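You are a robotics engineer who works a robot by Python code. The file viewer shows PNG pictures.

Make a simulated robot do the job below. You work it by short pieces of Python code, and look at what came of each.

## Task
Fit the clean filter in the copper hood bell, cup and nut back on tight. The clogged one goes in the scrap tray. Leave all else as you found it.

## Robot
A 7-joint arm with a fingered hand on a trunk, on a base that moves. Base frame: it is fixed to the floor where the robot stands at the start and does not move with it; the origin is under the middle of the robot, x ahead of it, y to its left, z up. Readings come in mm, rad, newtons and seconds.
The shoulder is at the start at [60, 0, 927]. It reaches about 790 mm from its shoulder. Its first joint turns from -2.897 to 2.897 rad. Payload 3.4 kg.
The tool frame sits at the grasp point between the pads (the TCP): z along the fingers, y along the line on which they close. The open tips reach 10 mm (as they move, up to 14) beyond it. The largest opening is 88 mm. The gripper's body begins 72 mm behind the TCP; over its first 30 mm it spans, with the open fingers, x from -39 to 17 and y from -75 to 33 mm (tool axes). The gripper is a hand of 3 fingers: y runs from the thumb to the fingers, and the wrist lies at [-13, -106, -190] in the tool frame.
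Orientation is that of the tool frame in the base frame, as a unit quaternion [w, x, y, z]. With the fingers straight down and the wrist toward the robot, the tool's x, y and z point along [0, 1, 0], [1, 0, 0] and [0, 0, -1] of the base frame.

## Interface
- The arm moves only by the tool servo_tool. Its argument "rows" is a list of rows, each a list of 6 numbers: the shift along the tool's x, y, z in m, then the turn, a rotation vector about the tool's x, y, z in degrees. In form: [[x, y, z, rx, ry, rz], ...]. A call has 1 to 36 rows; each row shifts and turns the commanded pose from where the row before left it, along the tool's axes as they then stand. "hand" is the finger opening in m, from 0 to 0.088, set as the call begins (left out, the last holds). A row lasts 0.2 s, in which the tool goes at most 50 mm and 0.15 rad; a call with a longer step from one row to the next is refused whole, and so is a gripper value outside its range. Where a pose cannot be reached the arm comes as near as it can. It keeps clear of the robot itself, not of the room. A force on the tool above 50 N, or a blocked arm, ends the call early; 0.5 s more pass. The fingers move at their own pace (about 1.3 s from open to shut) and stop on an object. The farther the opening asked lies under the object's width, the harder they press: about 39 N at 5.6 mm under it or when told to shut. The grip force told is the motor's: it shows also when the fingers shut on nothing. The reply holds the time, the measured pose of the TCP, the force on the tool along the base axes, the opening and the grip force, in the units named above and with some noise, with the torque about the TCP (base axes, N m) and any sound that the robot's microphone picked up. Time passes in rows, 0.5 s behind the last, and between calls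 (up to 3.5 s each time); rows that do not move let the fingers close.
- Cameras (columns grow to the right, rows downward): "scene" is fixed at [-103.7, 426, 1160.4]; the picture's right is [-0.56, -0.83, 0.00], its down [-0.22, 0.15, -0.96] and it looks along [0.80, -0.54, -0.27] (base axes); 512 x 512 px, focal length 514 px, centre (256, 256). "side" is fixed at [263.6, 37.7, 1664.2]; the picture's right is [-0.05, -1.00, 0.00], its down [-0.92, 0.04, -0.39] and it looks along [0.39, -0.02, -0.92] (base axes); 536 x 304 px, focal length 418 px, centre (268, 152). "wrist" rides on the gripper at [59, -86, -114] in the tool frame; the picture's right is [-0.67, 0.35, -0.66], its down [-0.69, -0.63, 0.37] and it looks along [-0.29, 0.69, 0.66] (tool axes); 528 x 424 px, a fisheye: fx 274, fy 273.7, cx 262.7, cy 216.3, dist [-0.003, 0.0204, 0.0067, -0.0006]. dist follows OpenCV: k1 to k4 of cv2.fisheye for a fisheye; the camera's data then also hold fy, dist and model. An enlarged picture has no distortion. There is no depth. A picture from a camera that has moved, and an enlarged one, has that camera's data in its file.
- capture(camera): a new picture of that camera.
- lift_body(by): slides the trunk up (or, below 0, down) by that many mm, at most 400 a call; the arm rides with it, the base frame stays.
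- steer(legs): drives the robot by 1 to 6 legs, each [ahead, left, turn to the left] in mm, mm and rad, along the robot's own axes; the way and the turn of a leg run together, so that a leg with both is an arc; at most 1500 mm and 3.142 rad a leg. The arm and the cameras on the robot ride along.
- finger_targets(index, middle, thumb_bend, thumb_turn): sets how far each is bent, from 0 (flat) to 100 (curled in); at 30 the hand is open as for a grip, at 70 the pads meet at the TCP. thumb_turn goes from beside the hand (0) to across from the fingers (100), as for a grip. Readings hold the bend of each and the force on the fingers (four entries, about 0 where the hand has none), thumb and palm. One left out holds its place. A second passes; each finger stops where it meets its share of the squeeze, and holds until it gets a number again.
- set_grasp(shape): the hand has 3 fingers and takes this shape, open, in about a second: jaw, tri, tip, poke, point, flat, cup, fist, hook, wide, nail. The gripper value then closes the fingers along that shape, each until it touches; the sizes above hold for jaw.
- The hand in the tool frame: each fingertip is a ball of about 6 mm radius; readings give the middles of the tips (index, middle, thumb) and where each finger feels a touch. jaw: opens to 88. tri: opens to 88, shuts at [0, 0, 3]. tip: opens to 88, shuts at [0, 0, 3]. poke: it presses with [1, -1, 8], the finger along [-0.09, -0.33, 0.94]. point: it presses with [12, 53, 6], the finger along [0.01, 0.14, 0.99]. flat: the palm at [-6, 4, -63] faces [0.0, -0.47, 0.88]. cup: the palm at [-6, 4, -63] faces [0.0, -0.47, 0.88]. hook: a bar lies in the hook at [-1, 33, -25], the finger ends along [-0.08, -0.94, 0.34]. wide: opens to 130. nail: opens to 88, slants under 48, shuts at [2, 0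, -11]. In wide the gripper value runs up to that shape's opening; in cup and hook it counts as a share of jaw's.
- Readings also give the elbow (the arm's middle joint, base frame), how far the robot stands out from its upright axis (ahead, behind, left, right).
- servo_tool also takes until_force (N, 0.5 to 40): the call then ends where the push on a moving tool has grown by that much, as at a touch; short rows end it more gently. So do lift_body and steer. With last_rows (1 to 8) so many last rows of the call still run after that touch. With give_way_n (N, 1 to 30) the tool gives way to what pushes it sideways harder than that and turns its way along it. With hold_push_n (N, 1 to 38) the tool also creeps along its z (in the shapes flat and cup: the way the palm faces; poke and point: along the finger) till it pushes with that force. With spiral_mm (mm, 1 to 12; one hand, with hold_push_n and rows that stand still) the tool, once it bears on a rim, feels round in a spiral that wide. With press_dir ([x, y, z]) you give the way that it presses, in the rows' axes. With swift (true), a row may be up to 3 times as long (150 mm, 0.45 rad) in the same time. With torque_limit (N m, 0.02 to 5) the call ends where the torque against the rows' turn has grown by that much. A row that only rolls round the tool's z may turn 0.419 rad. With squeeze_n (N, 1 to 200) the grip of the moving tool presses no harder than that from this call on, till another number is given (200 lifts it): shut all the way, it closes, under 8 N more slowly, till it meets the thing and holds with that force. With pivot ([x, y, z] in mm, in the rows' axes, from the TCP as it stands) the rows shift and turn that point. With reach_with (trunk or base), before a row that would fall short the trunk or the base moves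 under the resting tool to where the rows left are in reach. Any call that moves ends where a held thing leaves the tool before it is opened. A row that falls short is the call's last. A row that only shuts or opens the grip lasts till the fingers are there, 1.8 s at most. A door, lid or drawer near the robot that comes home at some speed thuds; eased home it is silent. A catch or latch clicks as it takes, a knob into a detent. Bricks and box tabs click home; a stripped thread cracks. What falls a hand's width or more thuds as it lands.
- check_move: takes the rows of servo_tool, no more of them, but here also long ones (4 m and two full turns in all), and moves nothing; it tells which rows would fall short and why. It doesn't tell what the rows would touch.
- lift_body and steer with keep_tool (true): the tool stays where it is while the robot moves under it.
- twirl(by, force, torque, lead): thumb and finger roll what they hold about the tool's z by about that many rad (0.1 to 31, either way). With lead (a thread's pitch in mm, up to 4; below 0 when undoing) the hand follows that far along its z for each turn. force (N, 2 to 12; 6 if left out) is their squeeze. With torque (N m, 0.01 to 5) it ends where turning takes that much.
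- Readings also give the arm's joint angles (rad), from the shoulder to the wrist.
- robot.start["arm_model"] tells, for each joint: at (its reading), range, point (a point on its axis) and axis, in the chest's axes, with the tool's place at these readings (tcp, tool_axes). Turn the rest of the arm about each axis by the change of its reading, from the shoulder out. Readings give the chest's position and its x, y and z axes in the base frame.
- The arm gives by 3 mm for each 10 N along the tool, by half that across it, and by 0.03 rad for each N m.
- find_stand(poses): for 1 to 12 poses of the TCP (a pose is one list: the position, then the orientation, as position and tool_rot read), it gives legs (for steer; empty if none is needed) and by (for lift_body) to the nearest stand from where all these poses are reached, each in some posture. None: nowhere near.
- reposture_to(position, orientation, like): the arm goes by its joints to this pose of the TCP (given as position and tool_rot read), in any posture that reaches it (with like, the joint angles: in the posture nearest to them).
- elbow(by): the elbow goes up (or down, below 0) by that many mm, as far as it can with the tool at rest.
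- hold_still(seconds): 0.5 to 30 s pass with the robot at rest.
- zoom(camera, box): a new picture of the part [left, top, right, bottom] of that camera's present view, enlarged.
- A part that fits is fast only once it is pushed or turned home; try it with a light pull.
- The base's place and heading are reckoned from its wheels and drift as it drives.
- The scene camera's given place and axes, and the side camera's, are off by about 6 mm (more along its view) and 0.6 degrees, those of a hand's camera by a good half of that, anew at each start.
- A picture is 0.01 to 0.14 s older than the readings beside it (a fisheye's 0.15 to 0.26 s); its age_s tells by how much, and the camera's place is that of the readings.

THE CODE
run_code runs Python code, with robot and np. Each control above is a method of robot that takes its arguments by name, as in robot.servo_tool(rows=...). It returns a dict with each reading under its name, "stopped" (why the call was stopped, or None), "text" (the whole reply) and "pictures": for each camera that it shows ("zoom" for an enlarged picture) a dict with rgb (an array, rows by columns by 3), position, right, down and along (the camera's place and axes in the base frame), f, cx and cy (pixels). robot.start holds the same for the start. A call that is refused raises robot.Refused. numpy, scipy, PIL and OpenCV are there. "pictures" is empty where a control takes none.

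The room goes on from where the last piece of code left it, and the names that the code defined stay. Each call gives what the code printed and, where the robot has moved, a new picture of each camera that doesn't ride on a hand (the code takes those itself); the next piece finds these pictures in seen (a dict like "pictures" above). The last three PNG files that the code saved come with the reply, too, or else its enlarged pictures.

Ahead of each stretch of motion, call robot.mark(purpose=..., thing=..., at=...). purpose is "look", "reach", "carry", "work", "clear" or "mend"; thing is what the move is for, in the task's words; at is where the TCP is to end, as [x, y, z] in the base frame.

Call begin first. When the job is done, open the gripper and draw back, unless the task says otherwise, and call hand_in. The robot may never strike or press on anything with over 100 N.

Request:
begin()

```text
The code runs in /workdir/runs/start0.
t: 0.0
position: [352.9, -195.0, 993.8]
tool_rot: [0.001, 0.707, 0.707, 0.0]
wrist_force: [0.2, -0.4, -0.3]
wrist_torque: [-0.02, -0.03, -0.01]
gripper_width: 87.6
grasp_force: 0.1
shape: jaw
bend: [30.0, 30.0, 30.0, 97.0]
finger forces: [0.0, 0.0, 0.0, 0.0, 0.0, 0.0]
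fingertips: [[4.7, 48.7, 2.3], [-8.8, 49.7, 3.6], [-0.5, -49.7, 1.3]]
joint angles: [0.613, -0.262, -0.185, 1.95, 0.473, 1.025, -0.963]
elbow: [27.7, 14.1, 1185.2]
trunk travel left (down, up): [-400.0, 190.0]
robot x, y, heading: [-0.6, -3.0, -0.006]
stands out: [417.0, 245.0, 239.0, 258.0]
chest position: [0.4, -0.8, 927.3]
chest axes: [[1.0, 0.0, 0.0007], [0.0, 1.0, -0.0003], [-0.0007, 0.0003, 1.0]]
at 0 s; pictures: scene, side
```

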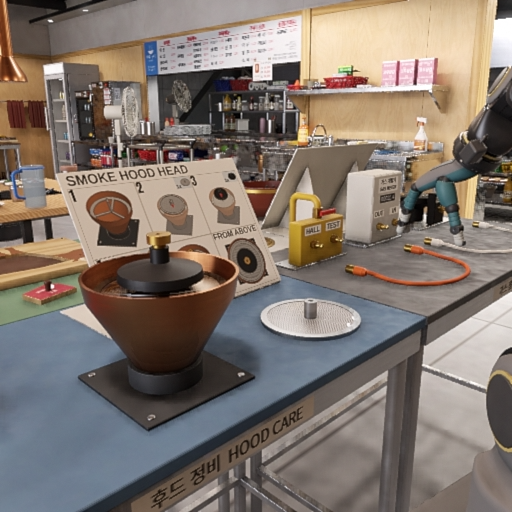

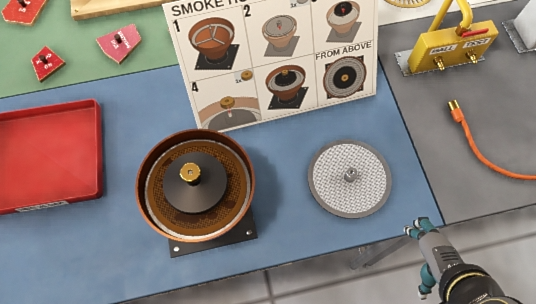

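```python
from PIL import Image
import json
def save(p,name):
    Image.fromarray(p['rgb']).save(name)
print(robot.start.keys())
print(robot.start['arm_model'])
for k,p in robot.start['pictures'].items():
    print(k,{a:b for a,b in p.items() if a!='rgb'})
z=robot.zoom(camera='side',box=[160,0,390,135]); save(z['pictures']['zoom'],'a.png')
z=robot.zoom(camera='side',box=[125,120,270,265]); save(z['pictures']['zoom'],'b.png')
z=robot.zoom(camera='scene',box=[50,150,290,330]); save(z['pictures']['zoom'],'c.png')
print({a:b for a,b in z['pictures']['zoom'].items() if a!='rgb'})
```

```text
dict_keys(['stopped', 'text', 't', 'position', 'tool_rot', 'wrist_force', 'wrist_torque', 'gripper_width', 'grasp_force', 'shape', 'bend', 'finger forces', 'fingertips', 'joint angles', 'elbow', 'trunk travel left (down, up)', 'robot x, y, heading', 'stands out', 'chest position', 'chest axes', 'pictures', 'arm_model'])
{'at': [0.61209, -0.26215, -0.18553, 1.95023, 0.47264, 1.02486, -0.96342], 'range': [[-2.86234, 2.86234], [-1.46608, 2.05949], [-2.56563, 2.56563], [0.03491, 2.56563], [-2.86234, 2.86234], [-2.00713, 2.00713], [-3.00197, 3.00197]], 'point': [[60.5, -0.2, -153.2], [60.7, -0.3, 0.3], [44.1, 11.3, 75.8], [28.6, 14.5, 260.5], [100.1, -59.3, 282.4], [248.4, -207.6, 256.7], [290.4, -207.6, 200.7]], 'axis': [[-0.0007, 0.0003, -1.0], [0.5745, 0.8185, -0.0002], [-0.2114, 0.1486, 0.966], [0.7105, 0.7021, 0.0475], [0.7018, -0.7019, -0.1218], [0.6563, 0.5705, 0.4937], [0.6011, 0.0, -0.7992]], 'slides': [False, False, False, False, False, False, False], 'tcp': [354.1, -194.9, 66.8], 'tool_axes': [[0.0002, 1.0, 0.0002], [1.0, -0.0002, -0.0009], [-0.0009, 0.0002, -1.0]]}
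scene {'position': array([-103.7,  426. , 1160.4]), 'right': array([-0.5603, -0.8283,  0.    ]), 'down': array([-0.2199,  0.1487, -0.9641]), 'along': array([ 0.7986, -0.5402, -0.2655]), 'f': 514.2, 'cx': 256.0, 'cy': 256.0, 'age_s': 0.107}
wrist {'position': array([ 266.4, -134.5, 1106.6]), 'right': array([ 0.3483, -0.6713,  0.6543]), 'down': array([-0.6305, -0.6843, -0.3664]), 'along': array([ 0.6937, -0.2849, -0.6616]), 'f': 274.0, 'cx': 262.7, 'cy': 216.3, 'fy': 273.7, 'dist': array([-0.003 ,  0.0204,  0.0067, -0.0006]), 'model': 'fisheye', 'age_s': 0.173}
side {'position': array([ 263.6,   37.7, 1664.2]), 'right': array([-0.0464, -0.9989,  0.    ]), 'down': array([-0.9188,  0.0426, -0.3923]), 'along': array([ 0.3919, -0.0182, -0.9198]), 'f': 417.6, 'cx': 268.0, 'cy': 152.0, 'age_s': 0.129}
{'position': array([-103.7,  426. , 1160.4]), 'right': array([-0.5603, -0.8283,  0.    ]), 'down': array([-0.2199,  0.1487, -0.9641]), 'along': array([ 0.7986, -0.5402, -0.2655]), 'f': 1096.9, 'cx': 439.5, 'cy': 290.1, 'age_s': 0.107}
at 0 s; pictures: a.png, b.png, c.png
```

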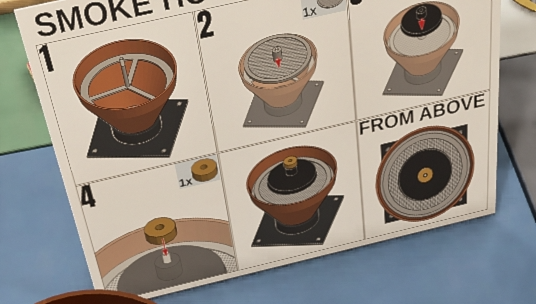

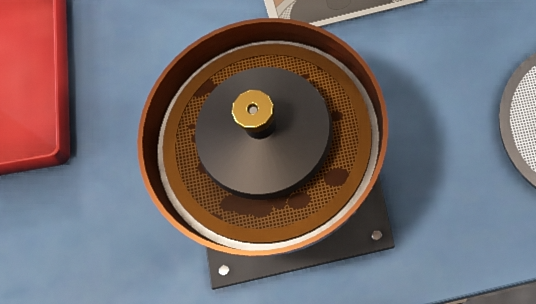

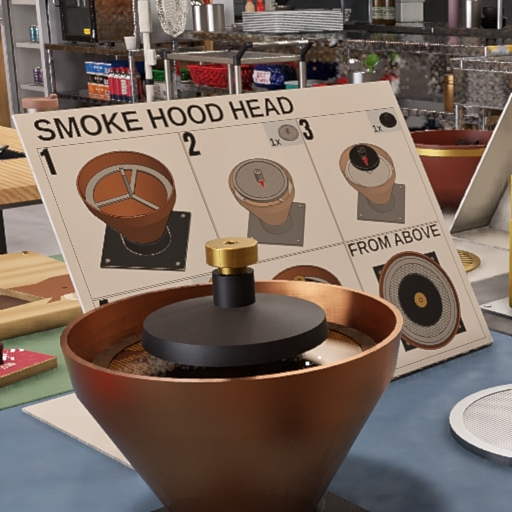

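```python
Z={}
def zm(cam,box,name):
    z=robot.zoom(camera=cam,box=box)['pictures']['zoom']; Z[name]=z; save(z,name+'.png'); return z
zm('scene',[110,220,210,320],'s_nut')
zm('scene',[255,260,370,375],'s_filt')
zm('side',[295,130,405,225],'t_filt')
```

```text
at 0 s; pictures: s_nut.png, s_filt.png, t_filt.png
```

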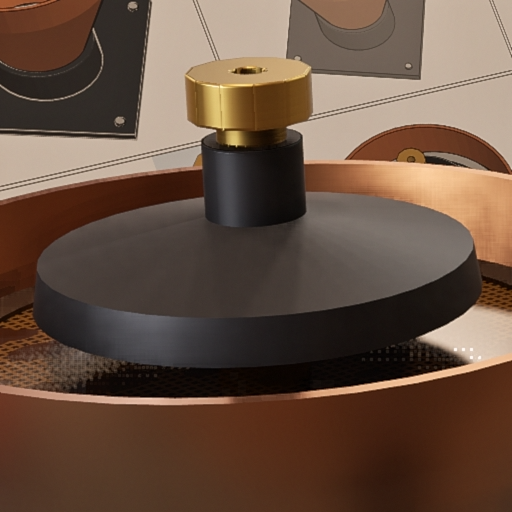

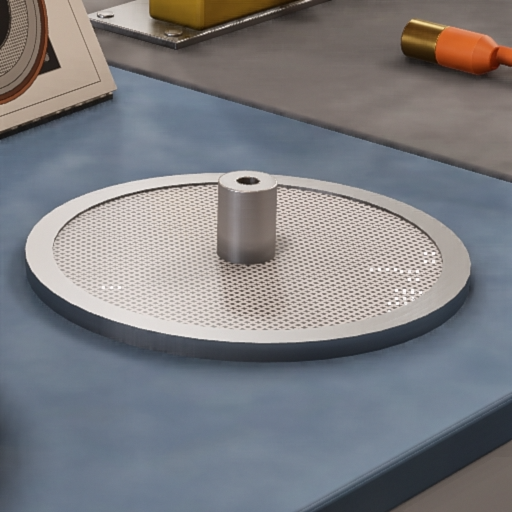

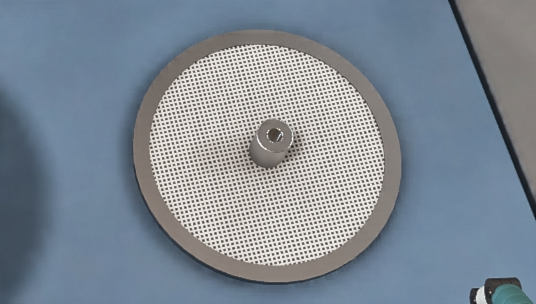

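```python
zm('side',[145,150,245,215],'t_nut')
zm('side',[180,0,380,130],'t_card')
zm('side',[0,85,130,225],'t_tray')
```

```text
at 0 s; pictures: t_nut.png, t_card.png, t_tray.png
```

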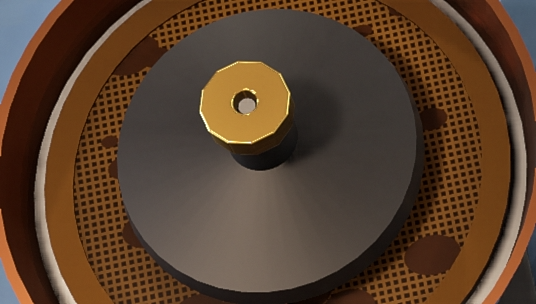

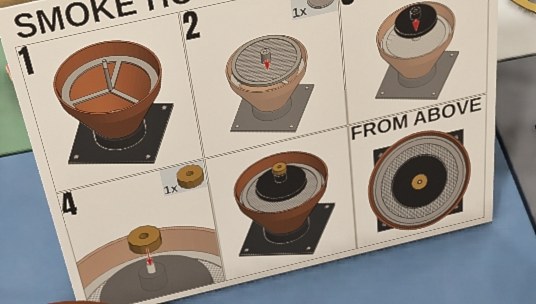

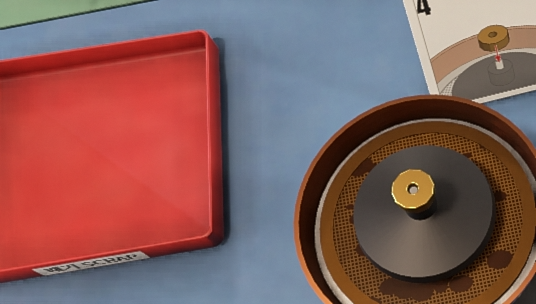

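```python
import cv2
def ray(p,u,v):
    if p.get('model')=='fisheye':
        K=np.array([[p['f'],0,p['cx']],[0,p['fy'],p['cy']],[0,0,1.]])
        x,y=cv2.fisheye.undistortPoints(np.array([[[u,v]]],float),K,np.array(p['dist'],float))[0,0]
    else:
        x=(u-p['cx'])/p['f']; y=(v-p['cy'])/p.get('fy',p['f'])
    d=p['along']+x*p['right']+y*p['down']
    return np.array(p['position'],float),d/np.linalg.norm(d)
def tri(*obs):
    A=np.zeros((3,3));b=np.zeros(3);R=[]
    for p,u,v in obs:
        o,d=ray(p,u,v);M=np.eye(3)-np.outer(d,d);A+=M;b+=M@o;R.append((o,M))
    X=np.linalg.solve(A,b)
    return X.round(1),[round(float(np.linalg.norm(M@(X-o))),1) for o,M in R]
def onz(p,u,v,z):
    o,d=ray(p,u,v);return (o+d*(z-o[2])/d[2]).round(1)
def proj(p,X):
    r=np.array(X,float)-p['position'];x=r@p['right'];y=r@p['down'];z=r@p['along']
    if p.get('model')=='fisheye':
        rr=np.hypot(x,y);th=np.arctan2(rr,z);k=p['dist']
        td=th*(1+k[0]*th**2+k[1]*th**4+k[2]*th**6+k[3]*th**8)
        return np.array([p['cx']+p['f']*td*x/rr,p['cy']+p['fy']*td*y/rr])
    return np.array([p['cx']+p['f']*x/z,p['cy']+p.get('fy',p['f'])*y/z])
print('nut top',tri((Z['s_nut'],248,70),(Z['t_nut'],245,101)))
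print('filter hub top',tri((Z['s_filt'],248,180),(Z['t_filt'],274,134)))
print('filter hub bot',tri((Z['s_filt'],247,253),(Z['t_filt'],267,152)))
S=robot.start['pictures']['scene'];T=robot.start['pictures']['side']
print('screw',tri((S,151,417),(T,176,249)),tri((S,241,375),(T,248,234)))
print('table corner',tri((S,426,318),(T,443,225)))
for k in Z: print(k,Z[k]['f'],Z[k]['cx'],Z[k]['cy'])
w=robot.capture(camera='wrist')['pictures']['wrist'];save(w,'w.png')
```

```text
nut top (array([ 515.3,  159.4, 1007.8]), [2.9, 2.9])
filter hub top (array([ 565.8, -151.2,  834.6]), [3.8, 3.8])
filter hub bot (array([ 564.8, -151.7,  802.8]), [4.3, 4.3])
screw (array([425.6, 220.1, 803.2]), [2.4, 2.4]) (array([450. ,  73.1, 804.5]), [3.3, 3.3])
table corner (array([ 452.8, -336.3,  796.6]), [4.3, 4.3])
s_nut 2632.6 747.5 184.3
s_filt 2289.2 4.5 -17.8
t_filt 1336.4 5.6 70.4
t_nut 1953.2 609.4 9.4
t_card 976.6 239.9 355.4
t_tray 906.8 581.9 145.5
at 0 s; pictures: w.png
```

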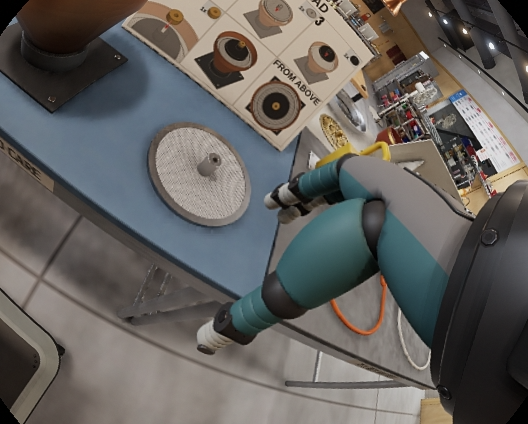

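```python
for n,(u,v) in dict(edgeL=(60,304),edge2=(200,281),corner=(443,225),tray_nr=(102,196),tray_nl=(0,214),tray_fr=(98,100),tray_fl=(0,114),card_l=(207,133),card_r=(376,95),pl1=(171,258),pl2=(257,238),blue_fl=(0,98),blue_fr=(377,50)).items():
    print(n,onz(T,u,v,799))
z=zm('wrist',[130,100,270,240],'w_filt')
print({a:b for a,b in z.items() if a!='rgb'})
zm('scene',[70,225,250,405],'s_bell')
zm('side',[125,120,270,265],'t_bell')
```

```text
edgeL [329.2 440.6 799. ]
edge2 [359.7 168.7 799. ]
corner [ 449.  -338.1  799. ]
tray_nr [545.8 382.8 799. ]
tray_nl [516.  594.3 799. ]
tray_fr [785.3 418.3 799. ]
tray_fl [758.1 643.4 799. ]
card_l [686.1 158.3 799. ]
card_r [ 768.3 -244.3  799. ]
pl1 [407.4 228.4 799. ]
pl2 [439.9  52.3 799. ]
blue_fl [801.7 652.3 799. ]
blue_fr [ 898.  -266.1  799. ]
{'position': array([ 266.4, -134.5, 1106.6]), 'right': array([ 0.3483, -0.6713,  0.6543]), 'down': array([-0.6305, -0.6843, -0.3664]), 'along': array([ 0.6937, -0.2849, -0.6616]), 'f': 893.2, 'cx': 502.4, 'cy': 442.2, 'age_s': 0.173}
at 0 s; pictures: w_filt.png, s_bell.png, t_bell.png
```

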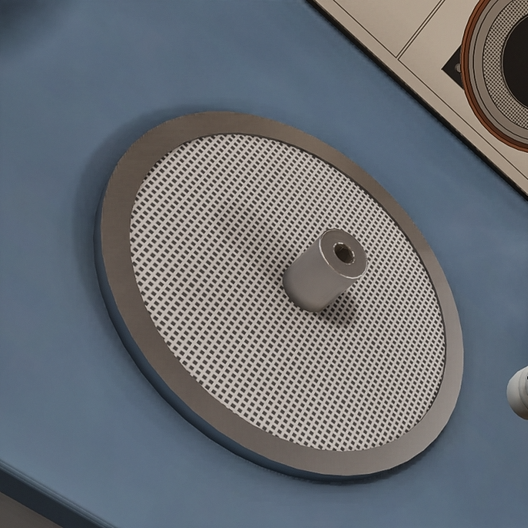

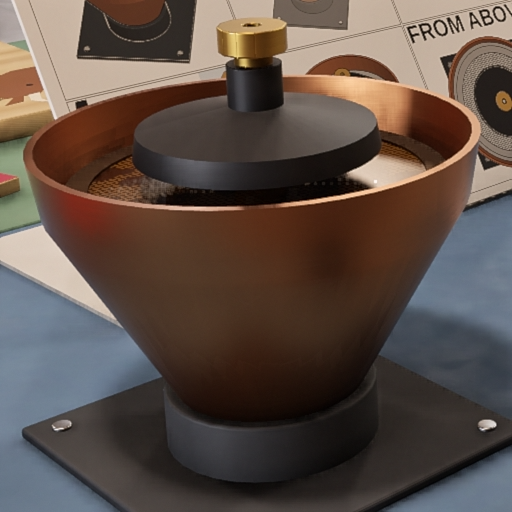

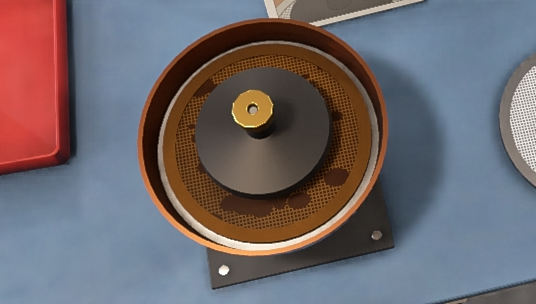

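```python
zm('wrist',[30,30,140,130],'w_plate')
zm('scene',[70,340,260,440],'s_plate')
zm('side',[160,205,270,270],'t_plate')
```

```text
at 0 s; pictures: w_plate.png, s_plate.png, t_plate.png
```

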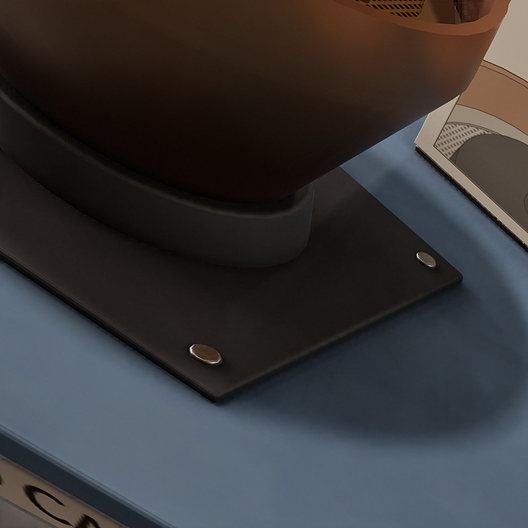

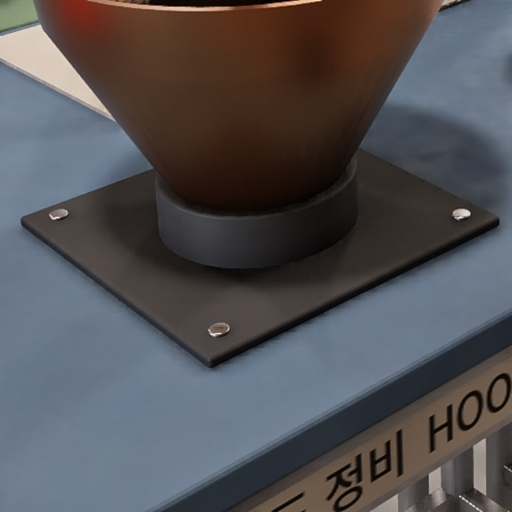

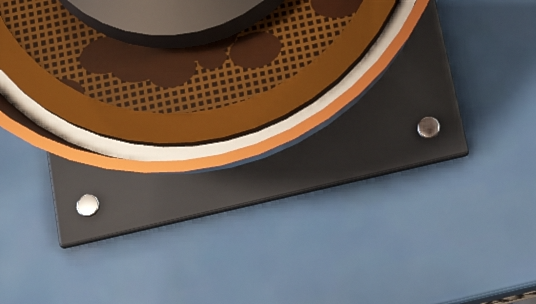

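```python
zm('wrist',[180,170,340,370],'w_tips')
zm('scene',[385,170,480,260],'s_tips')
zm('side',[385,205,480,304],'t_tips')
```

```text
at 0 s; pictures: w_tips.png, s_tips.png, t_tips.png
```

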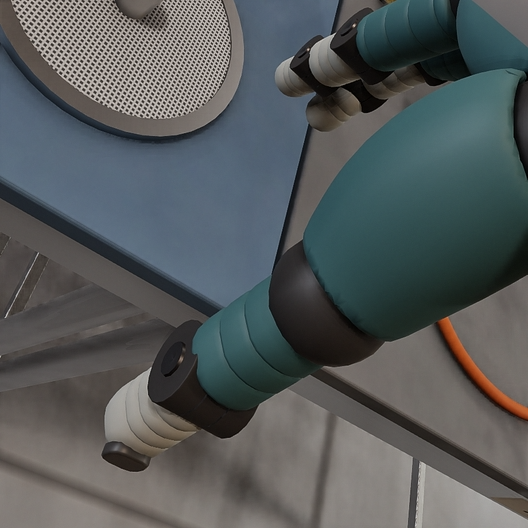

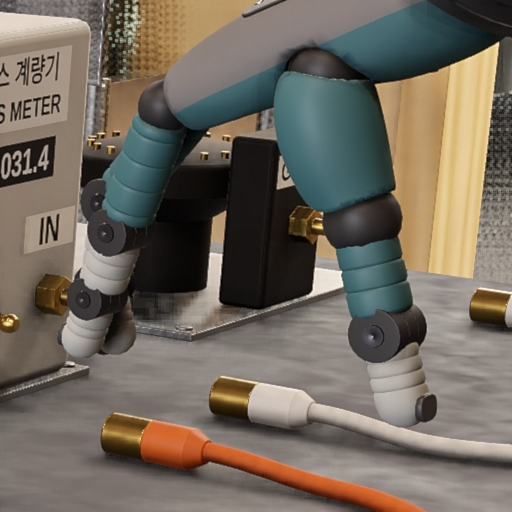

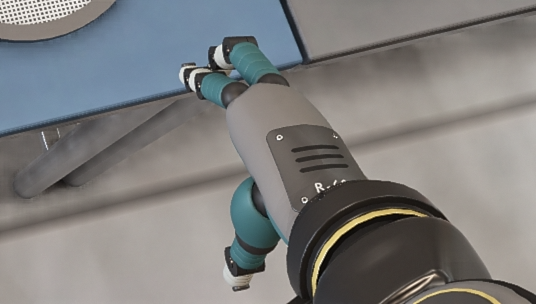

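```python
from scipy.spatial.transform import Rotation as Rot
from scipy.optimize import least_squares
def Rq(q): return Rot.from_quat([q[1],q[2],q[3],q[0]]).as_matrix()
P0=np.array(robot.start['position']);R0=Rq(robot.start['tool_rot'])
tips=[P0+R0@np.array(t) for t in robot.start['fingertips']]
for n in ['s_tips','t_tips','w_tips']:
    print(n,[proj(Z[n],t).round(0) for t in tips])
def corr(p,c):
    # c: 3 shift (camera axes), 3 rot (camera axes)
    A=np.array([p['right'],p['down'],p['along']]).T
    q=dict(p);q['position']=p['position']+A@c[:3];B=A@Rot.from_rotvec(c[3:]).as_matrix()
    q['right'],q['down'],q['along']=B.T
    return q
obs=dict(nut=[('s_nut',248,70),('t_nut',245,101)],
 fh=[('s_filt',248,180),('t_filt',274,134),('w_filt',344,252)],
 s1=[('s_plate',219,329),('t_plate',87,204)],
 s2=[('s_plate',461,213),('t_plate',428,127),('w_plate',205,354)],
 c1=[('s_plate',211,360),('t_plate',61,245)],
 c2=[('s_plate',499,220),('t_plate',468,152),('w_plate',218,396)])
known=[('s_tips',397,406,tips[2]),('s_tips',80,342,tips[0]),('t_tips',237,278,tips[2]),('w_tips',291,78,tips[0]),('w_tips',127,428,tips[2])]
names=list(obs);ci={'s':0,'t':1,'w':2}
def res(x):
    C=x[:18].reshape(3,6);X=x[18:].reshape(-1,3);r=[]
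    for i,n in enumerate(names):
        for k,u,v in obs[n]:
            p=corr(Z[k],C[ci[k[0]]]);d=np.linalg.norm(X[i]-p['position'])
            r+=list((proj(p,X[i])-[u,v])*d/p['f']/0.5)
    for k,u,v,Xk in known:
        p=corr(Z[k],C[ci[k[0]]]);d=np.linalg.norm(Xk-p['position'])
        r+=list((proj(p,Xk)-[u,v])*d/p['f']/1.5)
    for j,s in enumerate([1,1,.55]):
        r+=list(C[j,:3]/(np.array([4,4,6])*s))+list(C[j,3:]/(0.007*s))
    r.append((X[2,2]-X[3,2])/.3);r.append((X[4,2]-X[5,2])/.3)
    return np.array(r)
X0=[tri(*[(Z[k],u,v) for k,u,v in obs[n]])[0] for n in names]
sol=least_squares(res,np.r_[np.zeros(18),np.ravel(X0)],x_scale='jac')
CC=sol.x[:18].reshape(3,6);print(CC.round(4));print(dict(zip(names,sol.x[18:].reshape(-1,3).round(1))));print(sol.fun.round(1))
```

```text
s_tips [array([111., 335.]), array([140., 333.]), array([432., 399.])]
t_tips [array([182.,  79.]), array([207.,  76.]), array([228., 274.])]
w_tips [array([303.,  95.]), array([331., 126.]), array([159., 438.])]
[[ 3.3260e+00 -3.6172e+00 -2.8078e+00  4.0000e-04  3.9000e-03  9.5000e-03]
 [-1.6968e+00 -1.5870e+00  5.0164e+00 -2.5000e-03 -7.0000e-04  3.9000e-03]
 [ 3.6925e+00  3.4620e+00  2.6729e+00 -1.1000e-03  4.2000e-03 -3.5000e-03]]
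{'nut': array([ 512. ,  157.1, 1014.2]), 'fh': array([ 559.9, -149.3,  840. ]), 's1': array([425.2, 218.5, 808.4]), 's2': array([451.1,  70.4, 808.5]), 'c1': array([409. , 229.5, 805.2]), 'c2': array([440.8,  53.7, 805.1])}
[ 0.3  0.1 -0.3 -0.1 -0.6  0.4  0.5  0.7  0.6 -0.4 -0.1 -0.4 -0.   0.3
  0.6  1.2  0.   0.5  0.6 -0.8 -0.3  0.2  0.3  0.  -0.2 -1.4 -0.6 -1.1
 -0.8  1.2  0.7 -0.4  0.7  0.   0.  -0.9 -0.5  0.9  0.7 -0.4  0.8 -0.9
 -0.5  0.1  0.6  1.4 -0.4 -0.4  0.8 -0.4 -0.1  0.6  1.7  1.6  0.8 -0.3
  1.1 -0.9 -0.2  0.1]
at 0 s; pictures: none, as the robot has not moved
```

```python
def C(n): return corr(Z[n],CC[ci[n[0]]])
AX=np.array([512.,157.1])
def sil(p,u,v,ax=AX):
    o,d=ray(p,u,v);t=((ax-o[:2])@d[:2])/(d[:2]@d[:2]);X=o+t*d
    return round(float(np.linalg.norm(X[:2]-ax)),1),round(float(X[2]),1)
p=C('s_nut')
for n,uv in dict(nutTL=(185,74),nutTR=(311,67),nutBL=(187,118),nutBR=(313,111),colL=(216,138),colR=(287,135),hubTL=(202,141),hubTR=(303,137),hubBL=(206,216),hubBR=(306,211),cupTL=(36,270),cupTR=(474,240),cupBL=(34,316),cupBR=(481,285)).items(): print(n,sil(p,*uv))
p=C('s_bell')
for n,uv in dict(rimL=(23,156),rimR=(481,124)).items(): print(n,sil(p,*uv))
p=C('s_filt');fa=np.array([559.9,-149.3])
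for n,uv in dict(hTL=(219,181),hTR=(277,181),hBL=(218,253),hBR=(275,253),rimL=(26,252),rimR=(471,265),rimLb=(26,268)).items(): print(n,sil(p,*uv,fa))
# heights of the old filter's rim from its picture centre
p=C('t_bell')
for z in range(915,965,5): print(z,proj(p,[*AX,z]).round(0), proj(p,[AX[0]-91,AX[1],z]).round(0),proj(p,[AX[0]+91,AX[1],z]).round(0))
Tc=corr(T,CC[1])
for n,(u,v) in dict(edgeL=(60,304),edge2=(200,281),corner=(443,225),card_l=(207,133),card_r=(376,95)).items(): print(n,onz(Tc,u,v,803))
p=C('t_tray')
for n,uv in dict(fr=(213,32),nr=(213,233),fl=(0,61),nl=(0,270)).items(): print(n,onz(p,*uv,830))
```

```text
nutTL (16.1, 1014.1)
nutTR (15.9, 1014.3)
nutBL (16.3, 1002.5)
nutBR (15.8, 1002.6)
colL (9.3, 996.7)
colR (8.8, 996.5)
hubTL (12.9, 996.2)
hubTR (12.9, 995.8)
hubBL (13.1, 976.0)
hubBR (12.6, 975.8)
cupTL (56.8, 965.6)
cupTR (56.1, 966.3)
cupBL (58.2, 953.4)
cupBR (57.5, 953.8)
rimL (105.7, 962.9)
rimR (105.3, 964.2)
hTL (11.4, 839.4)
hTR (12.0, 840.2)
hBL (11.3, 808.0)
hBR (11.9, 808.9)
rimL (90.0, 809.3)
rimR (90.4, 810.3)
rimLb (90.0, 802.3)
915 [272. 147.] [270. 249.] [273.  53.]
920 [271. 145.] [269. 248.] [272.  51.]
925 [270. 143.] [268. 247.] [271.  49.]
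930 [269. 141.] [267. 245.] [271.  47.]
935 [268. 140.] [266. 244.] [270.  44.]
940 [267. 138.] [265. 243.] [269.  42.]
945 [266. 136.] [264. 242.] [268.  40.]
950 [265. 134.] [263. 240.] [267.  38.]
955 [264. 132.] [262. 239.] [266.  35.]
960 [263. 130.] [261. 238.] [265.  33.]
edgeL [331.4 440.5 803. ]
edge2 [360.7 170.7 803. ]
corner [ 447.3 -331.3  803. ]
card_l [683.7 159.2 803. ]
card_r [ 763.1 -239.3  803. ]
fr [767.4 404.3 830. ]
nr [545.5 380.3 830. ]
fl [744.  621.3 830. ]
nl [519.1 576.7 830. ]
at 0 s; pictures: none, as the robot has not moved
```

```python
def Rdown(yaw):
    # fingers down; yaw (deg) of the tool's y from base x
    return Rot.from_euler('z',yaw,degrees=True).as_matrix()@np.array([[0,1,0],[1,0,0],[0,0,-1.]])
def qd(yaw):
    q=Rot.from_matrix(Rdown(yaw)).as_quat();return [float(q[3]),float(q[0]),float(q[1]),float(q[2])]
poses=[[512,157,1011]+qd(0),[512,157,1090]+qd(0),[560,-149,830]+qd(-30),[645,500,835]+qd(25),[645,500,950]+qd(25),[440,370,830]+qd(20)]
r=robot.find_stand(poses=poses);print(r['text'])
AM=robot.start['arm_model']
def fk(q):
    R=np.eye(3);t=np.zeros(3);pts=[]
    for i in range(7):
        p=np.array(AM['point'][i]);a=np.array(AM['axis'][i]);a=a/np.linalg.norm(a)
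        pts.append(R@p+t)
        Ri=Rot.from_rotvec(a*(q[i]-AM['at'][i])).as_matrix()
        t=R@(p-Ri@p)+t;R=R@Ri
    return R@np.array(AM['tcp'])+t,R@np.array(AM['tool_axes']).T,pts
lo,hi=np.array(AM['range']).T
def ik(P,Rt,base=(0,0,927.3),q0=None):
    q0=np.array(AM['at']) if q0 is None else np.array(q0)
    def f(q):
        p,R,_=fk(q);return np.r_[p+base-P,Rot.from_matrix(R@Rt.T).as_rotvec()*300,(q-q0)*1.0]
    s=least_squares(f,np.clip(q0,lo+.01,hi-.01),bounds=(lo,hi));return s.x.round(2),round(float(np.linalg.norm(s.fun[:6])),1)
print('stands out',robot.start['stands out'])
for base in [(0,0,927),(20,200,927),(30,230,927),(30,230,1000)]:
    print(base)
    for P,y in [((512,157,1011),0),((512,157,1090),0),((560,-149,830),-35),((645,500,835),25),((645,500,950),25),((440,370,830),20),((480,-10,830),-30)]:
        print('  ',P,y,*ik(np.array(P),Rdown(y),base))
```

```text
legs: [[75.0, 225.0, 0.0], [0.0, 0.0, -0.262]]
by: 100.0
stands out [417.0, 245.0, 239.0, 258.0]
(0, 0, 927)
   (512, 157, 1011) 0 [-0.18  0.11  0.24  1.51 -0.33  0.94  0.52] 0.0
   (512, 157, 1090) 0 [-0.27  0.18  0.15  1.17 -0.29  1.2   0.44] 0.0
   (560, -149, 830) -35 [-0.36  0.51 -0.74  1.71  0.24  0.43  0.21] 0.0
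   (645, 500, 835) 25 [-0.77  1.32 -0.31  0.24  0.1   0.83  0.34] 80.2
   (645, 500, 950) 25 [-0.76  1.15 -0.19  0.24 -0.01  0.95  0.32] 100.3
   (440, 370, 830) 20 [-1.23  0.49 -0.48  1.65 -0.18  0.48  0.65] 0.0
   (480, -10, 830) -30 [-0.04  0.09  0.06  2.15 -0.83  0.51  1.28] 0.0
(20, 200, 927)
   (512, 157, 1011) 0 [ 0.36 -0.06  0.18  1.71  0.15  0.86 -0.24] 0.0
   (512, 157, 1090) 0 [ 0.31 -0.01  0.14  1.39  0.11  1.12 -0.19] 0.0
   (560, -149, 830) -35 [ 0.41  0.7  -0.37  1.31  0.48  0.56 -0.34] 0.0
   (645, 500, 835) 25 [-0.59  0.89 -0.24  0.93  0.23  0.69 -0.06] 0.0
   (645, 500, 950) 25 [-0.54  0.98 -0.27  0.39  0.23  1.13 -0.  ] 0.1
   (440, 370, 830) 20 [ 0.11 -0.03  0.54  2.28 -0.15  0.25  0.21] 0.0
   (480, -10, 830) -30 [ 0.16  0.17 -0.37  2.05  0.18  0.29 -0.13] 0.0
(30, 230, 927)
   (512, 157, 1011) 0 [ 0.4  -0.08  0.13  1.72  0.22  0.88 -0.36] 0.0
   (512, 157, 1090) 0 [ 0.36 -0.03  0.1   1.41  0.18  1.13 -0.29] 0.0
   (560, -149, 830) -35 [ 0.5   0.74 -0.34  1.23  0.5   0.6  -0.41] 0.0
   (645, 500, 835) 25 [-0.56  0.78 -0.21  1.13  0.24  0.61 -0.13] 0.0
   (645, 500, 950) 25 [-0.52  0.75 -0.18  0.8   0.16  0.96 -0.06] 0.0
   (440, 370, 830) 20 [ 0.32 -0.13  0.65  2.36  0.31  0.25 -0.28] 0.0
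   (480, -10, 830) -30 [ 0.31  0.19 -0.31  2.02  0.34  0.3  -0.36] 0.0
(30, 230, 1000)
   (512, 157, 1011) 0 [ 0.38 -0.05  0.12  1.93  0.27  0.65 -0.43] 0.0
   (512, 157, 1090) 0 [ 0.4  -0.08  0.13  1.7   0.22  0.9  -0.35] 0.0
   (560, -149, 830) -35 [ 0.53  0.85 -0.29  1.29  0.61  0.44 -0.52] 0.0
   (645, 500, 835) 25 [-0.58  0.88 -0.24  1.2   0.36  0.45 -0.23] 0.0
   (645, 500, 950) 25 [-0.54  0.74 -0.19  1.05  0.19  0.72 -0.1 ] 0.0
   (440, 370, 830) 20 [-0.03  0.12  0.32  2.42  0.72 -0.05 -0.74] 0.0
   (480, -10, 830) -30 [ 0.54  0.36 -0.06  2.07  0.73  0.09 -0.78] 0.0
at 0 s; pictures: scene, side
```

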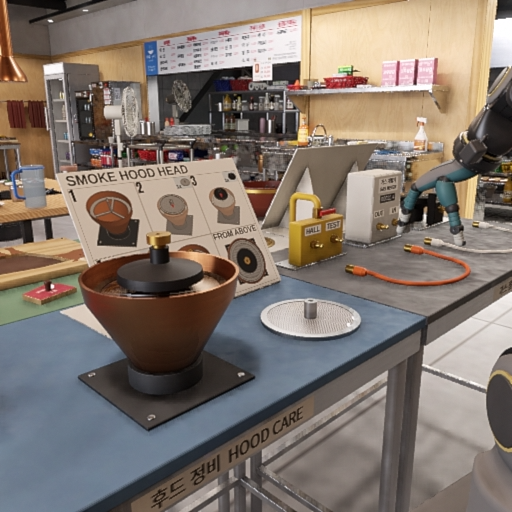

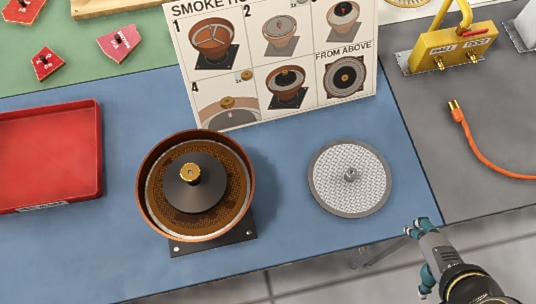

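```python
from scipy.spatial.transform import Slerp
last=robot.start
def show(r):
    global last
    last=r
    print({k:(np.round(r[k],3).tolist() if isinstance(r[k],(list,np.ndarray)) else r[k]) for k in ['t','stopped','position','tool_rot','wrist_force','wrist_torque','gripper_width','grasp_force'] if k in r})
    for l in r['text'].split('\n'):
        if not any(l.startswith(s) for s in ['t:','position','tool_rot','wrist_','gripper_w','grasp_f','shape','bend','joint','elbow','trunk','robot x','stands','chest']): print('   ',l)
    return r
def pose(r=None):
    r=r or last
    return np.array(r['position'],float),Rq(r['tool_rot'])
def path_rows(wps,Rt=None,step=40.,rstep=0.13,blend=25.,start=None,nmin=2):
    P,R=start or pose()
    pts=[P]+[np.array(w,float) for w in wps]
    dense=[pts[0]]
    for i in range(1,len(pts)):
        if i<len(pts)-1:
            a,b,c=pts[i-1],pts[i],pts[i+1]
            l1=np.linalg.norm(b-a);l2=np.linalg.norm(c-b);d=min(blend,l1/2,l2/2)
            p1=b-(b-a)/l1*d;p2=b+(c-b)/l2*d
            dense+=[(1-t)**2*p1+2*t*(1-t)*b+t*t*p2 for t in np.linspace(0,1,12)]
        else: dense.append(pts[i])
    dense=np.array(dense);s=np.r_[0,np.cumsum(np.linalg.norm(np.diff(dense,axis=0),axis=1)+1e-9)]
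    Rt=R if Rt is None else Rt
    rv=Rot.from_matrix(R.T@Rt).as_rotvec();ang=np.linalg.norm(rv)
    n0=max(s[-1]/step,ang/rstep);n=max(nmin,int(np.ceil(n0))+2 if n0>1.5 else nmin)
    w=np.ones(n)
    if n>=5: w[0]=w[-1]=.35;w[1]=w[-2]=.75
    elif n>=3: w[0]=w[-1]=.55
    f=np.cumsum(w)/w.sum()
    rows=[];Pc,Rc=P,R
    for fi in f:
        Pn=np.array([np.interp(fi*s[-1],s,dense[:,k]) for k in range(3)]);Rn=R@Rot.from_rotvec(rv*fi).as_matrix()
        rows.append([float(v) for v in np.r_[Rc.T@(Pn-Pc)/1000,np.degrees(Rot.from_matrix(Rc.T@Rn).as_rotvec())]]);Pc,Rc=Pn,Rn
    return rows
def go(wps,Rt=None,step=40.,blend=25.,nmin=2,**kw):
    return show(robot.servo_tool(rows=path_rows(wps,Rt,step,blend=blend,nmin=nmin),**kw))
robot.mark(purpose='reach',thing='nut',at=[512,157,1055])
r=show(robot.steer(legs=[[30,230,0]]));print(r['robot x, y, heading'])
```

```text
{'t': 1.8, 'stopped': None, 'position': [383.4, 36.4, 993.8], 'tool_rot': [0.0, 0.709, 0.705, 0.001], 'wrist_force': [-0.2, 0.2, 0.6], 'wrist_torque': [0.01, -0.03, 0.03], 'gripper_width': 87.7, 'grasp_force': 0.0}
    finger forces: [0.1, 0.0, 0.1, 0.0, 0.0, 0.1]
    fingertips: [[4.7, 48.7, 2.3], [-8.8, 49.7, 3.6], [-0.5, -49.7, 1.3]]
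[30.2, 231.6, -0.002]
at 2 s; pictures: scene, side
```

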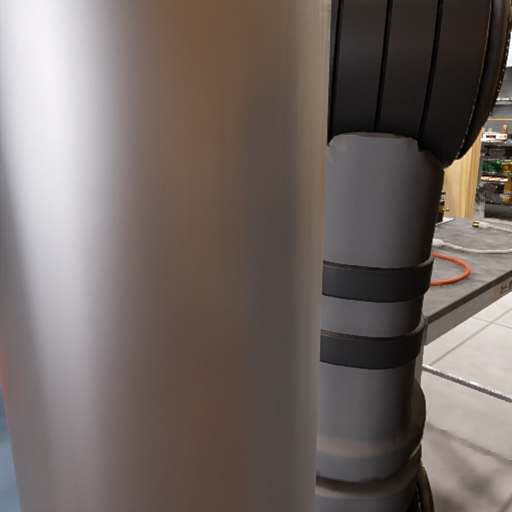

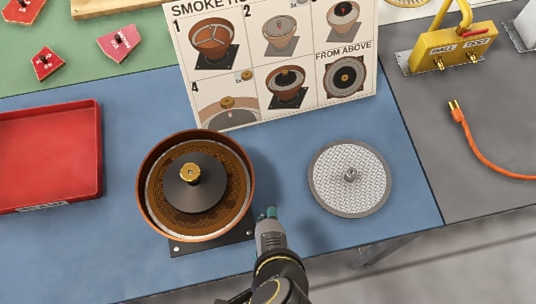

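```python
W={}
def wcap(name):
    r=robot.capture(camera='wrist');p=r['pictures']['wrist'];Z[name]=p;W[name]=pose();save(p,name+'.png');return p
def wzoom(name,X,half=40,full=None):
    p=robot.capture(camera='wrist')['pictures']['wrist'];u,v=proj(corr(p,CC[2]),X)
    box=[int(max(0,u-half)),int(max(0,v-half)),int(min(528,u+half)),int(min(424,v+half))]
    z=zm('wrist',box,name);W[name]=pose();print(name,box,'expected px',proj(corr(z,CC[2]),X).round(1));return z
wcap('w1')
r=show(robot.set_grasp(shape='tip'))
go([[420,70,1058],[512,157,1056]],Rdown(0),hand=0.052,blend=45)
wcap('w2')
wzoom('w2z',[512,157,1014],45)
```

```text
{'t': 2.7, 'stopped': None, 'position': [384.2, 35.7, 993.4], 'tool_rot': [0.0, 0.709, 0.705, 0.001], 'wrist_force': [-0.2, -0.4, -0.7], 'wrist_torque': [0.02, 0.02, 0.0], 'gripper_width': 88.1, 'grasp_force': 0.0}
    finger forces: [0.0, 0.0, 0.1, 0.1, 0.0, 0.1]
    fingertips: [[0.4, 49.6, 1.7], [-6.8, -2.7, -37.7], [-0.5, -49.7, 1.3]]
{'t': 4.8, 'stopped': None, 'position': [510.7, 157.4, 1055.5], 'tool_rot': [0.0, 0.709, 0.705, 0.0], 'wrist_force': [-0.3, -0.2, 0.0], 'wrist_torque': [0.01, -0.05, 0.01], 'gripper_width': 55.0, 'grasp_force': 0.0}
    finger forces: [0.0, 0.0, 0.0, 0.0, 0.0, 0.0]
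    fingertips: [[-1.2, 32.1, 4.3], [-7.4, -3.0, -39.1], [0.2, -33.7, 3.0]]
w2z [166, 230, 256, 320] expected px [283.7 249.2]
at 5 s; pictures: scene, side, w1.png, w2.png, w2z.png
```

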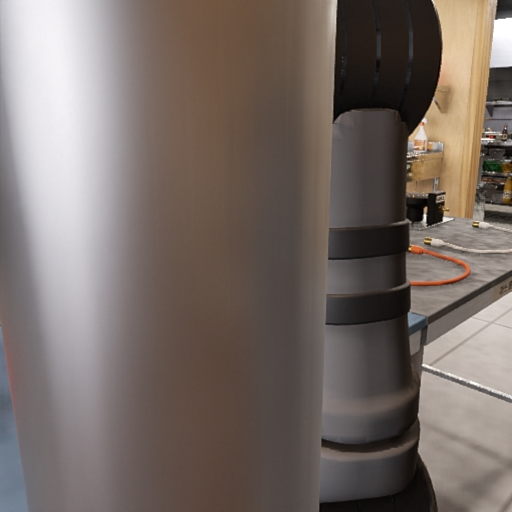

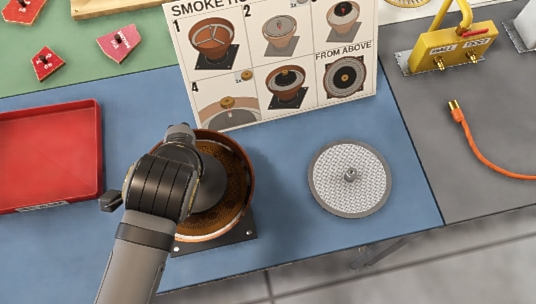

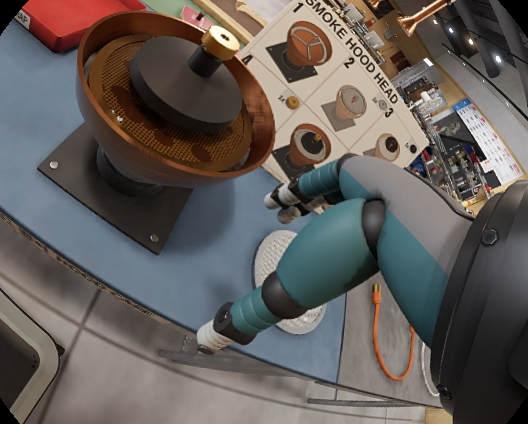

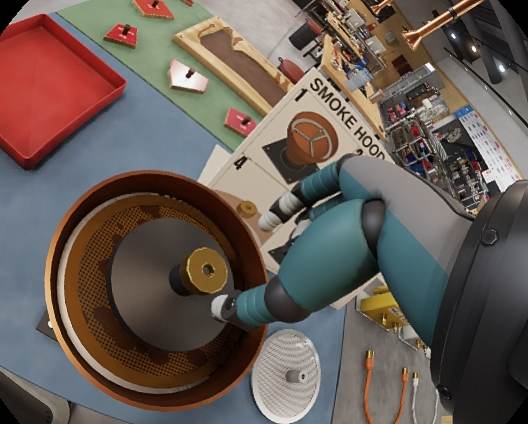

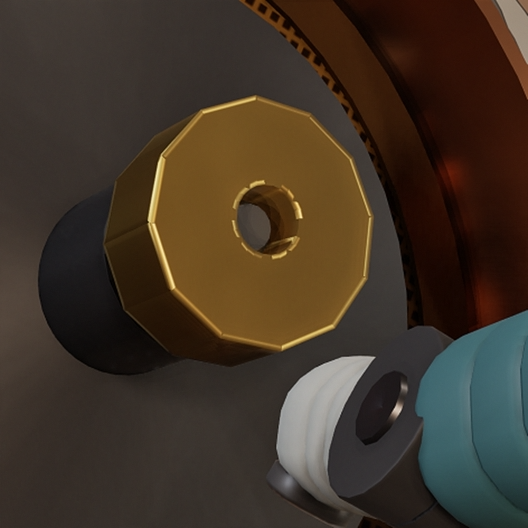

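```python
print(onz(C('w2z'),267,220,1014),onz(Z['w2z'],267,220,1014))
im=Image.fromarray(Z['w1']['rgb']).crop((190,15,260,75)).resize((700,600),Image.BICUBIC);im.save('a.png')
P,R=pose();print(P,Rot.from_matrix(R@Rdown(0).T).as_rotvec())
z=zm('wrist',[195,195,315,335],'w2t')
from PIL import ImageDraw
def overlay(name,pts,out,circles=(),c=None):
    p=corr(Z[name],CC[2] if c is None else c) if name[0]=='w' else C(name)
    im=Image.fromarray(Z[name]['rgb']);d=ImageDraw.Draw(im)
    for X,rad in pts:
        u,v=proj(p,X);rr=rad*p['f']/((np.array(X)-p['position'])@p['along'])
        d.ellipse([u-rr,v-rr,u+rr,v+rr],outline=(0,255,0));d.point([u,v],fill=(255,0,0))
    for X,rad in circles:
        q=[tuple(proj(p,np.array(X)+rad*np.array([np.cos(a),np.sin(a),0]))) for a in np.linspace(0,2*np.pi,60)]
        d.line(q,fill=(0,255,255))
    im.save(out)
ft=last['fingertips']
overlay('w2t',[(P+R@np.array(ft[0]),6),(P+R@np.array(ft[2]),6)],'b.png',[(onz(C('w2z'),267,220,1014),16.3)])
```

```text
[ 513.5  160.8 1014. ] [ 512.6  167.2 1014. ]
[ 510.7  157.4 1055.5] [ 0.          0.         -0.00565769]
at 5 s; pictures: a.png, w2t.png, b.png
```

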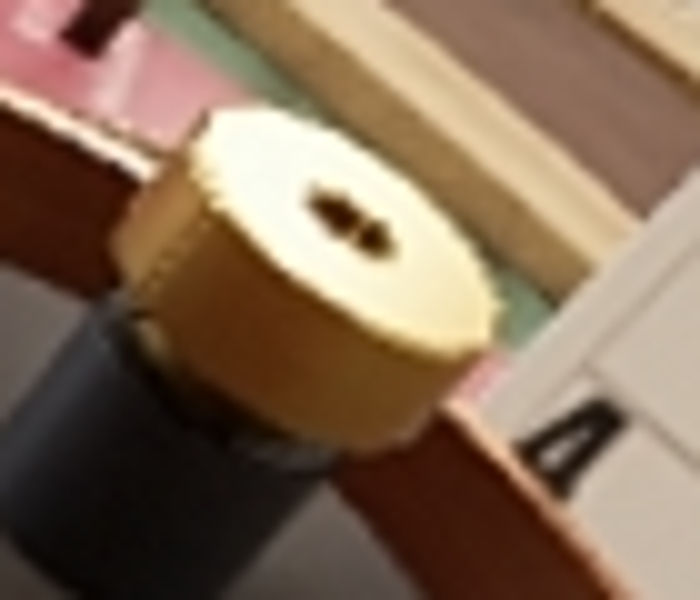

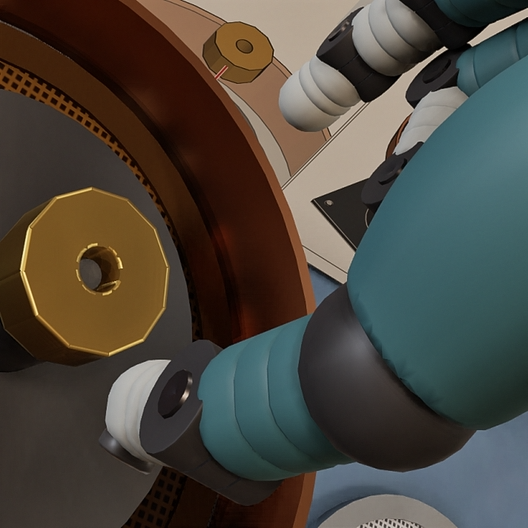

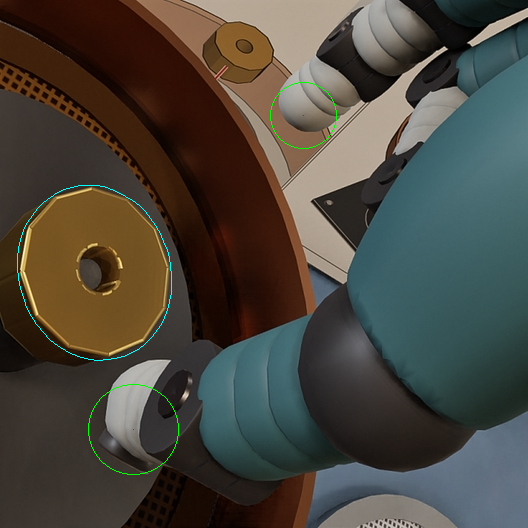

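```python
print(tri((C('w1'),224.5,36.5),(C('w2z'),267,220)))
for nm,box in [('w2',(25,305,65,345)),('w1',(35,145,75,185)),('w1',(135,220,175,260))]:
    pass
ims=[Image.fromarray(Z['w2']['rgb']).crop((25,305,65,345)),Image.fromarray(Z['w1']['rgb']).crop((35,145,75,185)),Image.fromarray(Z['w1']['rgb']).crop((135,220,175,260))]
o=Image.new('RGB',(1200,400))
for i,im in enumerate(ims): o.paste(im.resize((400,400),Image.BICUBIC),(400*i,0))
o.save('a.png')
wzoom('w2f',[560,-149,840],30)
zm('wrist',[0,0,180,180],'w2tray')
```

```text
(array([ 517. ,  158.1, 1009.9]), [1.5, 1.5])
w2f [274, 348, 334, 408] expected px [250.  245.3]
at 5 s; pictures: a.png, w2f.png, w2tray.png
```

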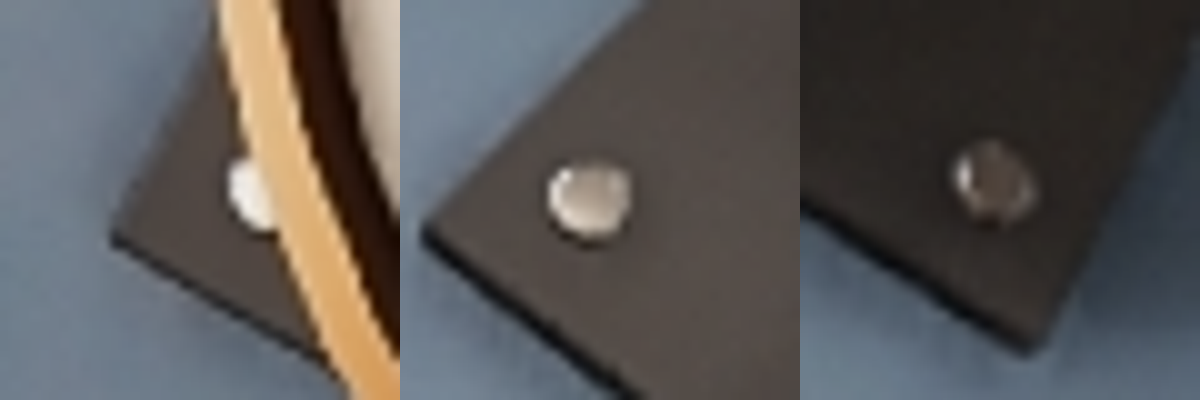

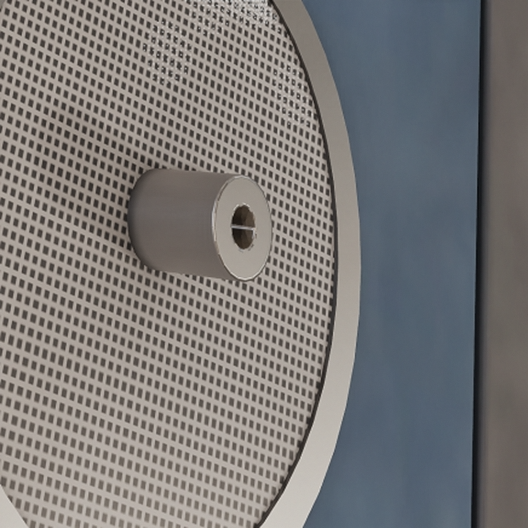

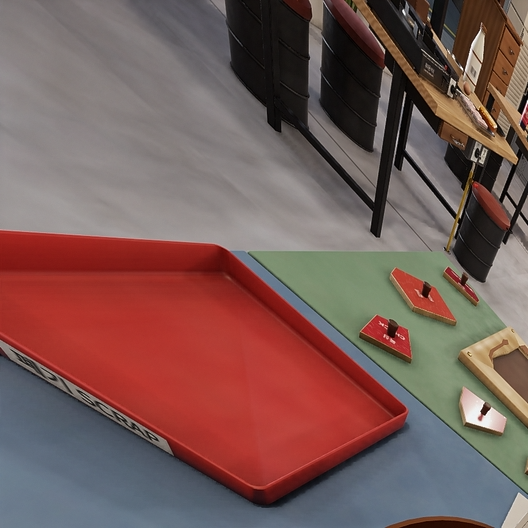

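```python
obs['nut']+= [('w1',224.5,36.5),('w2z',267,220)]
obs['fh']+= [('w2f',243,227)]
obs['s1']+= [('w1',35+18.9-.5,145+19.7-.5),('w2',25+26.5-.5,305+18.8-.5)]
obs['s2']+= [('w1',135+19.4-.5,220+18.2-.5)]
known2=[('w2t',303,107,P+R@np.array(ft[0])),('w2t',137,422,P+R@np.array(ft[2]))]
pre={'w_filt','w_plate','w_tips'}
def drift(X,d): # true -> robot's reckoned frame
    c=np.array([30,230,0.]);return Rot.from_euler('z',d[2]).apply(X-c)+c+[d[0],d[1],0]
def res(x):
    Cc=x[:18].reshape(3,6);dr=x[18:21];X=x[21:].reshape(-1,3);r=[]
    for i,n in enumerate(names):
        for k,u,v in obs[n]:
            Xi=drift(X[i],dr) if (k[0]=='w' and k not in pre) else X[i]
            p=corr(Z[k],Cc[ci[k[0]]]);d=np.linalg.norm(Xi-p['position'])
            r+=list((proj(p,Xi)-[u,v])*d/p['f']/(0.8 if k[0]=='w' else .5))
    for k,u,v,Xk in known+known2:
        p=corr(Z[k],Cc[ci[k[0]]]);d=np.linalg.norm(Xk-p['position'])
        r+=list((proj(p,Xk)-[u,v])*d/p['f']/1.5)
    for j,s in enumerate([1,1,.55]):
        r+=list(Cc[j,:3]/(np.array([4,4,6])*s))+list(Cc[j,3:]/(0.007*s))
    r+=list(dr/[4,4,.01])
    r.append((X[2,2]-X[3,2])/.3);r.append((X[4,2]-X[5,2])/.3)
    return np.array(r)
sol2=least_squares(res,np.r_[sol.x[:18],0,0,0,sol.x[18:]],x_scale='jac')
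CC=sol2.x[:18].reshape(3,6);DR=sol2.x[18:21];print(CC.round(4),DR)
PT={n:drift(X,DR) for n,X in zip(names,sol2.x[21:].reshape(-1,3))};print({n:v.round(1) for n,v in PT.items()});print(sol2.fun.round(1))
print(onz(C('w2z'),267,220,PT['nut'][2]))
for uv in [(262,490),(408,412),(222,247)]: print([onz(C('w2tray'),*uv,z) for z in (820,830)])
```

```text
[[ 1.57500e+00 -1.76510e+00 -1.33864e+01 -1.40000e-03  1.10000e-03
   2.10000e-03]
 [-5.16460e+00 -3.10030e+00 -3.59650e+00 -2.70000e-03 -7.00000e-04
  -2.70000e-03]
 [ 3.82710e+00  3.70780e+00  1.56210e+00 -1.60000e-03  4.40000e-03
  -1.02000e-02]] [ 1.42545470e+00 -5.02728445e+00  1.82755724e-04]
{'nut': array([ 515.2,  157.9, 1010.8]), 'fh': array([ 565.6, -154.3,  834.8]), 's1': array([426. , 219. , 802.3]), 's2': array([453.5,  68.4, 802.5]), 'c1': array([409.5, 230. , 799. ]), 'c2': array([442.8,  51.4, 799. ])}
[ 0.4  0.5 -0.7 -0.4 -0.9 -0.5  1.4  0.6 -0.9  0.2  0.7  0.5  0.1 -0.3
  0.2  0.2 -0.4 -0.5 -0.2  0.5 -0.6 -1.8  1.5  1.6  0.5  1.2  0.3  0.2
  0.9 -0.3 -1.2 -1.2 -0.4  0.   0.4  0.1 -0.1 -0.8 -0.5 -0.7 -0.8  1.2
  0.7 -1.   1.7 -0.8 -0.8 -1.  -0.6  0.7  0.4 -1.2 -0.1  0.8 -0.5  0.1
  0.4 -0.4 -2.2 -0.2  0.2  0.3 -1.3 -0.8 -0.6 -0.4 -0.1 -0.4  1.7  1.7
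  0.5 -0.4  1.1 -2.6  0.4 -1.3  0.  -0.6  0.1]
[ 514.8  159.1 1010.8]
[array([548.8, 388. , 820. ]), array([545.2, 383. , 830. ])]
[array([775.2, 418.6, 820. ]), array([765.2, 412.7, 830. ])]
[array([744. , 660.7, 820. ]), array([734.9, 647.9, 830. ])]
at 5 s; pictures: none, as the robot has not moved
```

```python
robot.mark(purpose='reach',thing='nut',at=[515.5,159,1009.5])
go([[515.5,159,1040],[515.5,159,1009.5]],Rdown(0),step=16,hand=0.046)
wzoom('w3z',[515,158.5,1008],55)
P,R=pose();ft=last['fingertips']
overlay('w3z',[(P+R@np.array(ft[0]),6),(P+R@np.array(ft[2]),6)],'b.png',[([515,158.5,1011],16)])
```

```text
{'t': 6.5, 'stopped': None, 'position': [517.3, 158.2, 1008.0], 'tool_rot': [0.001, 0.706, 0.709, -0.001], 'wrist_force': [0.2, 0.3, 0.7], 'wrist_torque': [0.0, 0.03, -0.01], 'gripper_width': 44.6, 'grasp_force': 0.0}
    finger forces: [0.0, 0.0, 0.1, 0.0, 0.0, 0.0]
    fingertips: [[0.2, 29.4, 4.2], [-7.4, -3.0, -39.1], [-0.3, -29.0, 2.6]]
w3z [191, 208, 301, 318] expected px [272.4 253.1]
at 7 s; pictures: scene, side, w3z.png, b.png
```

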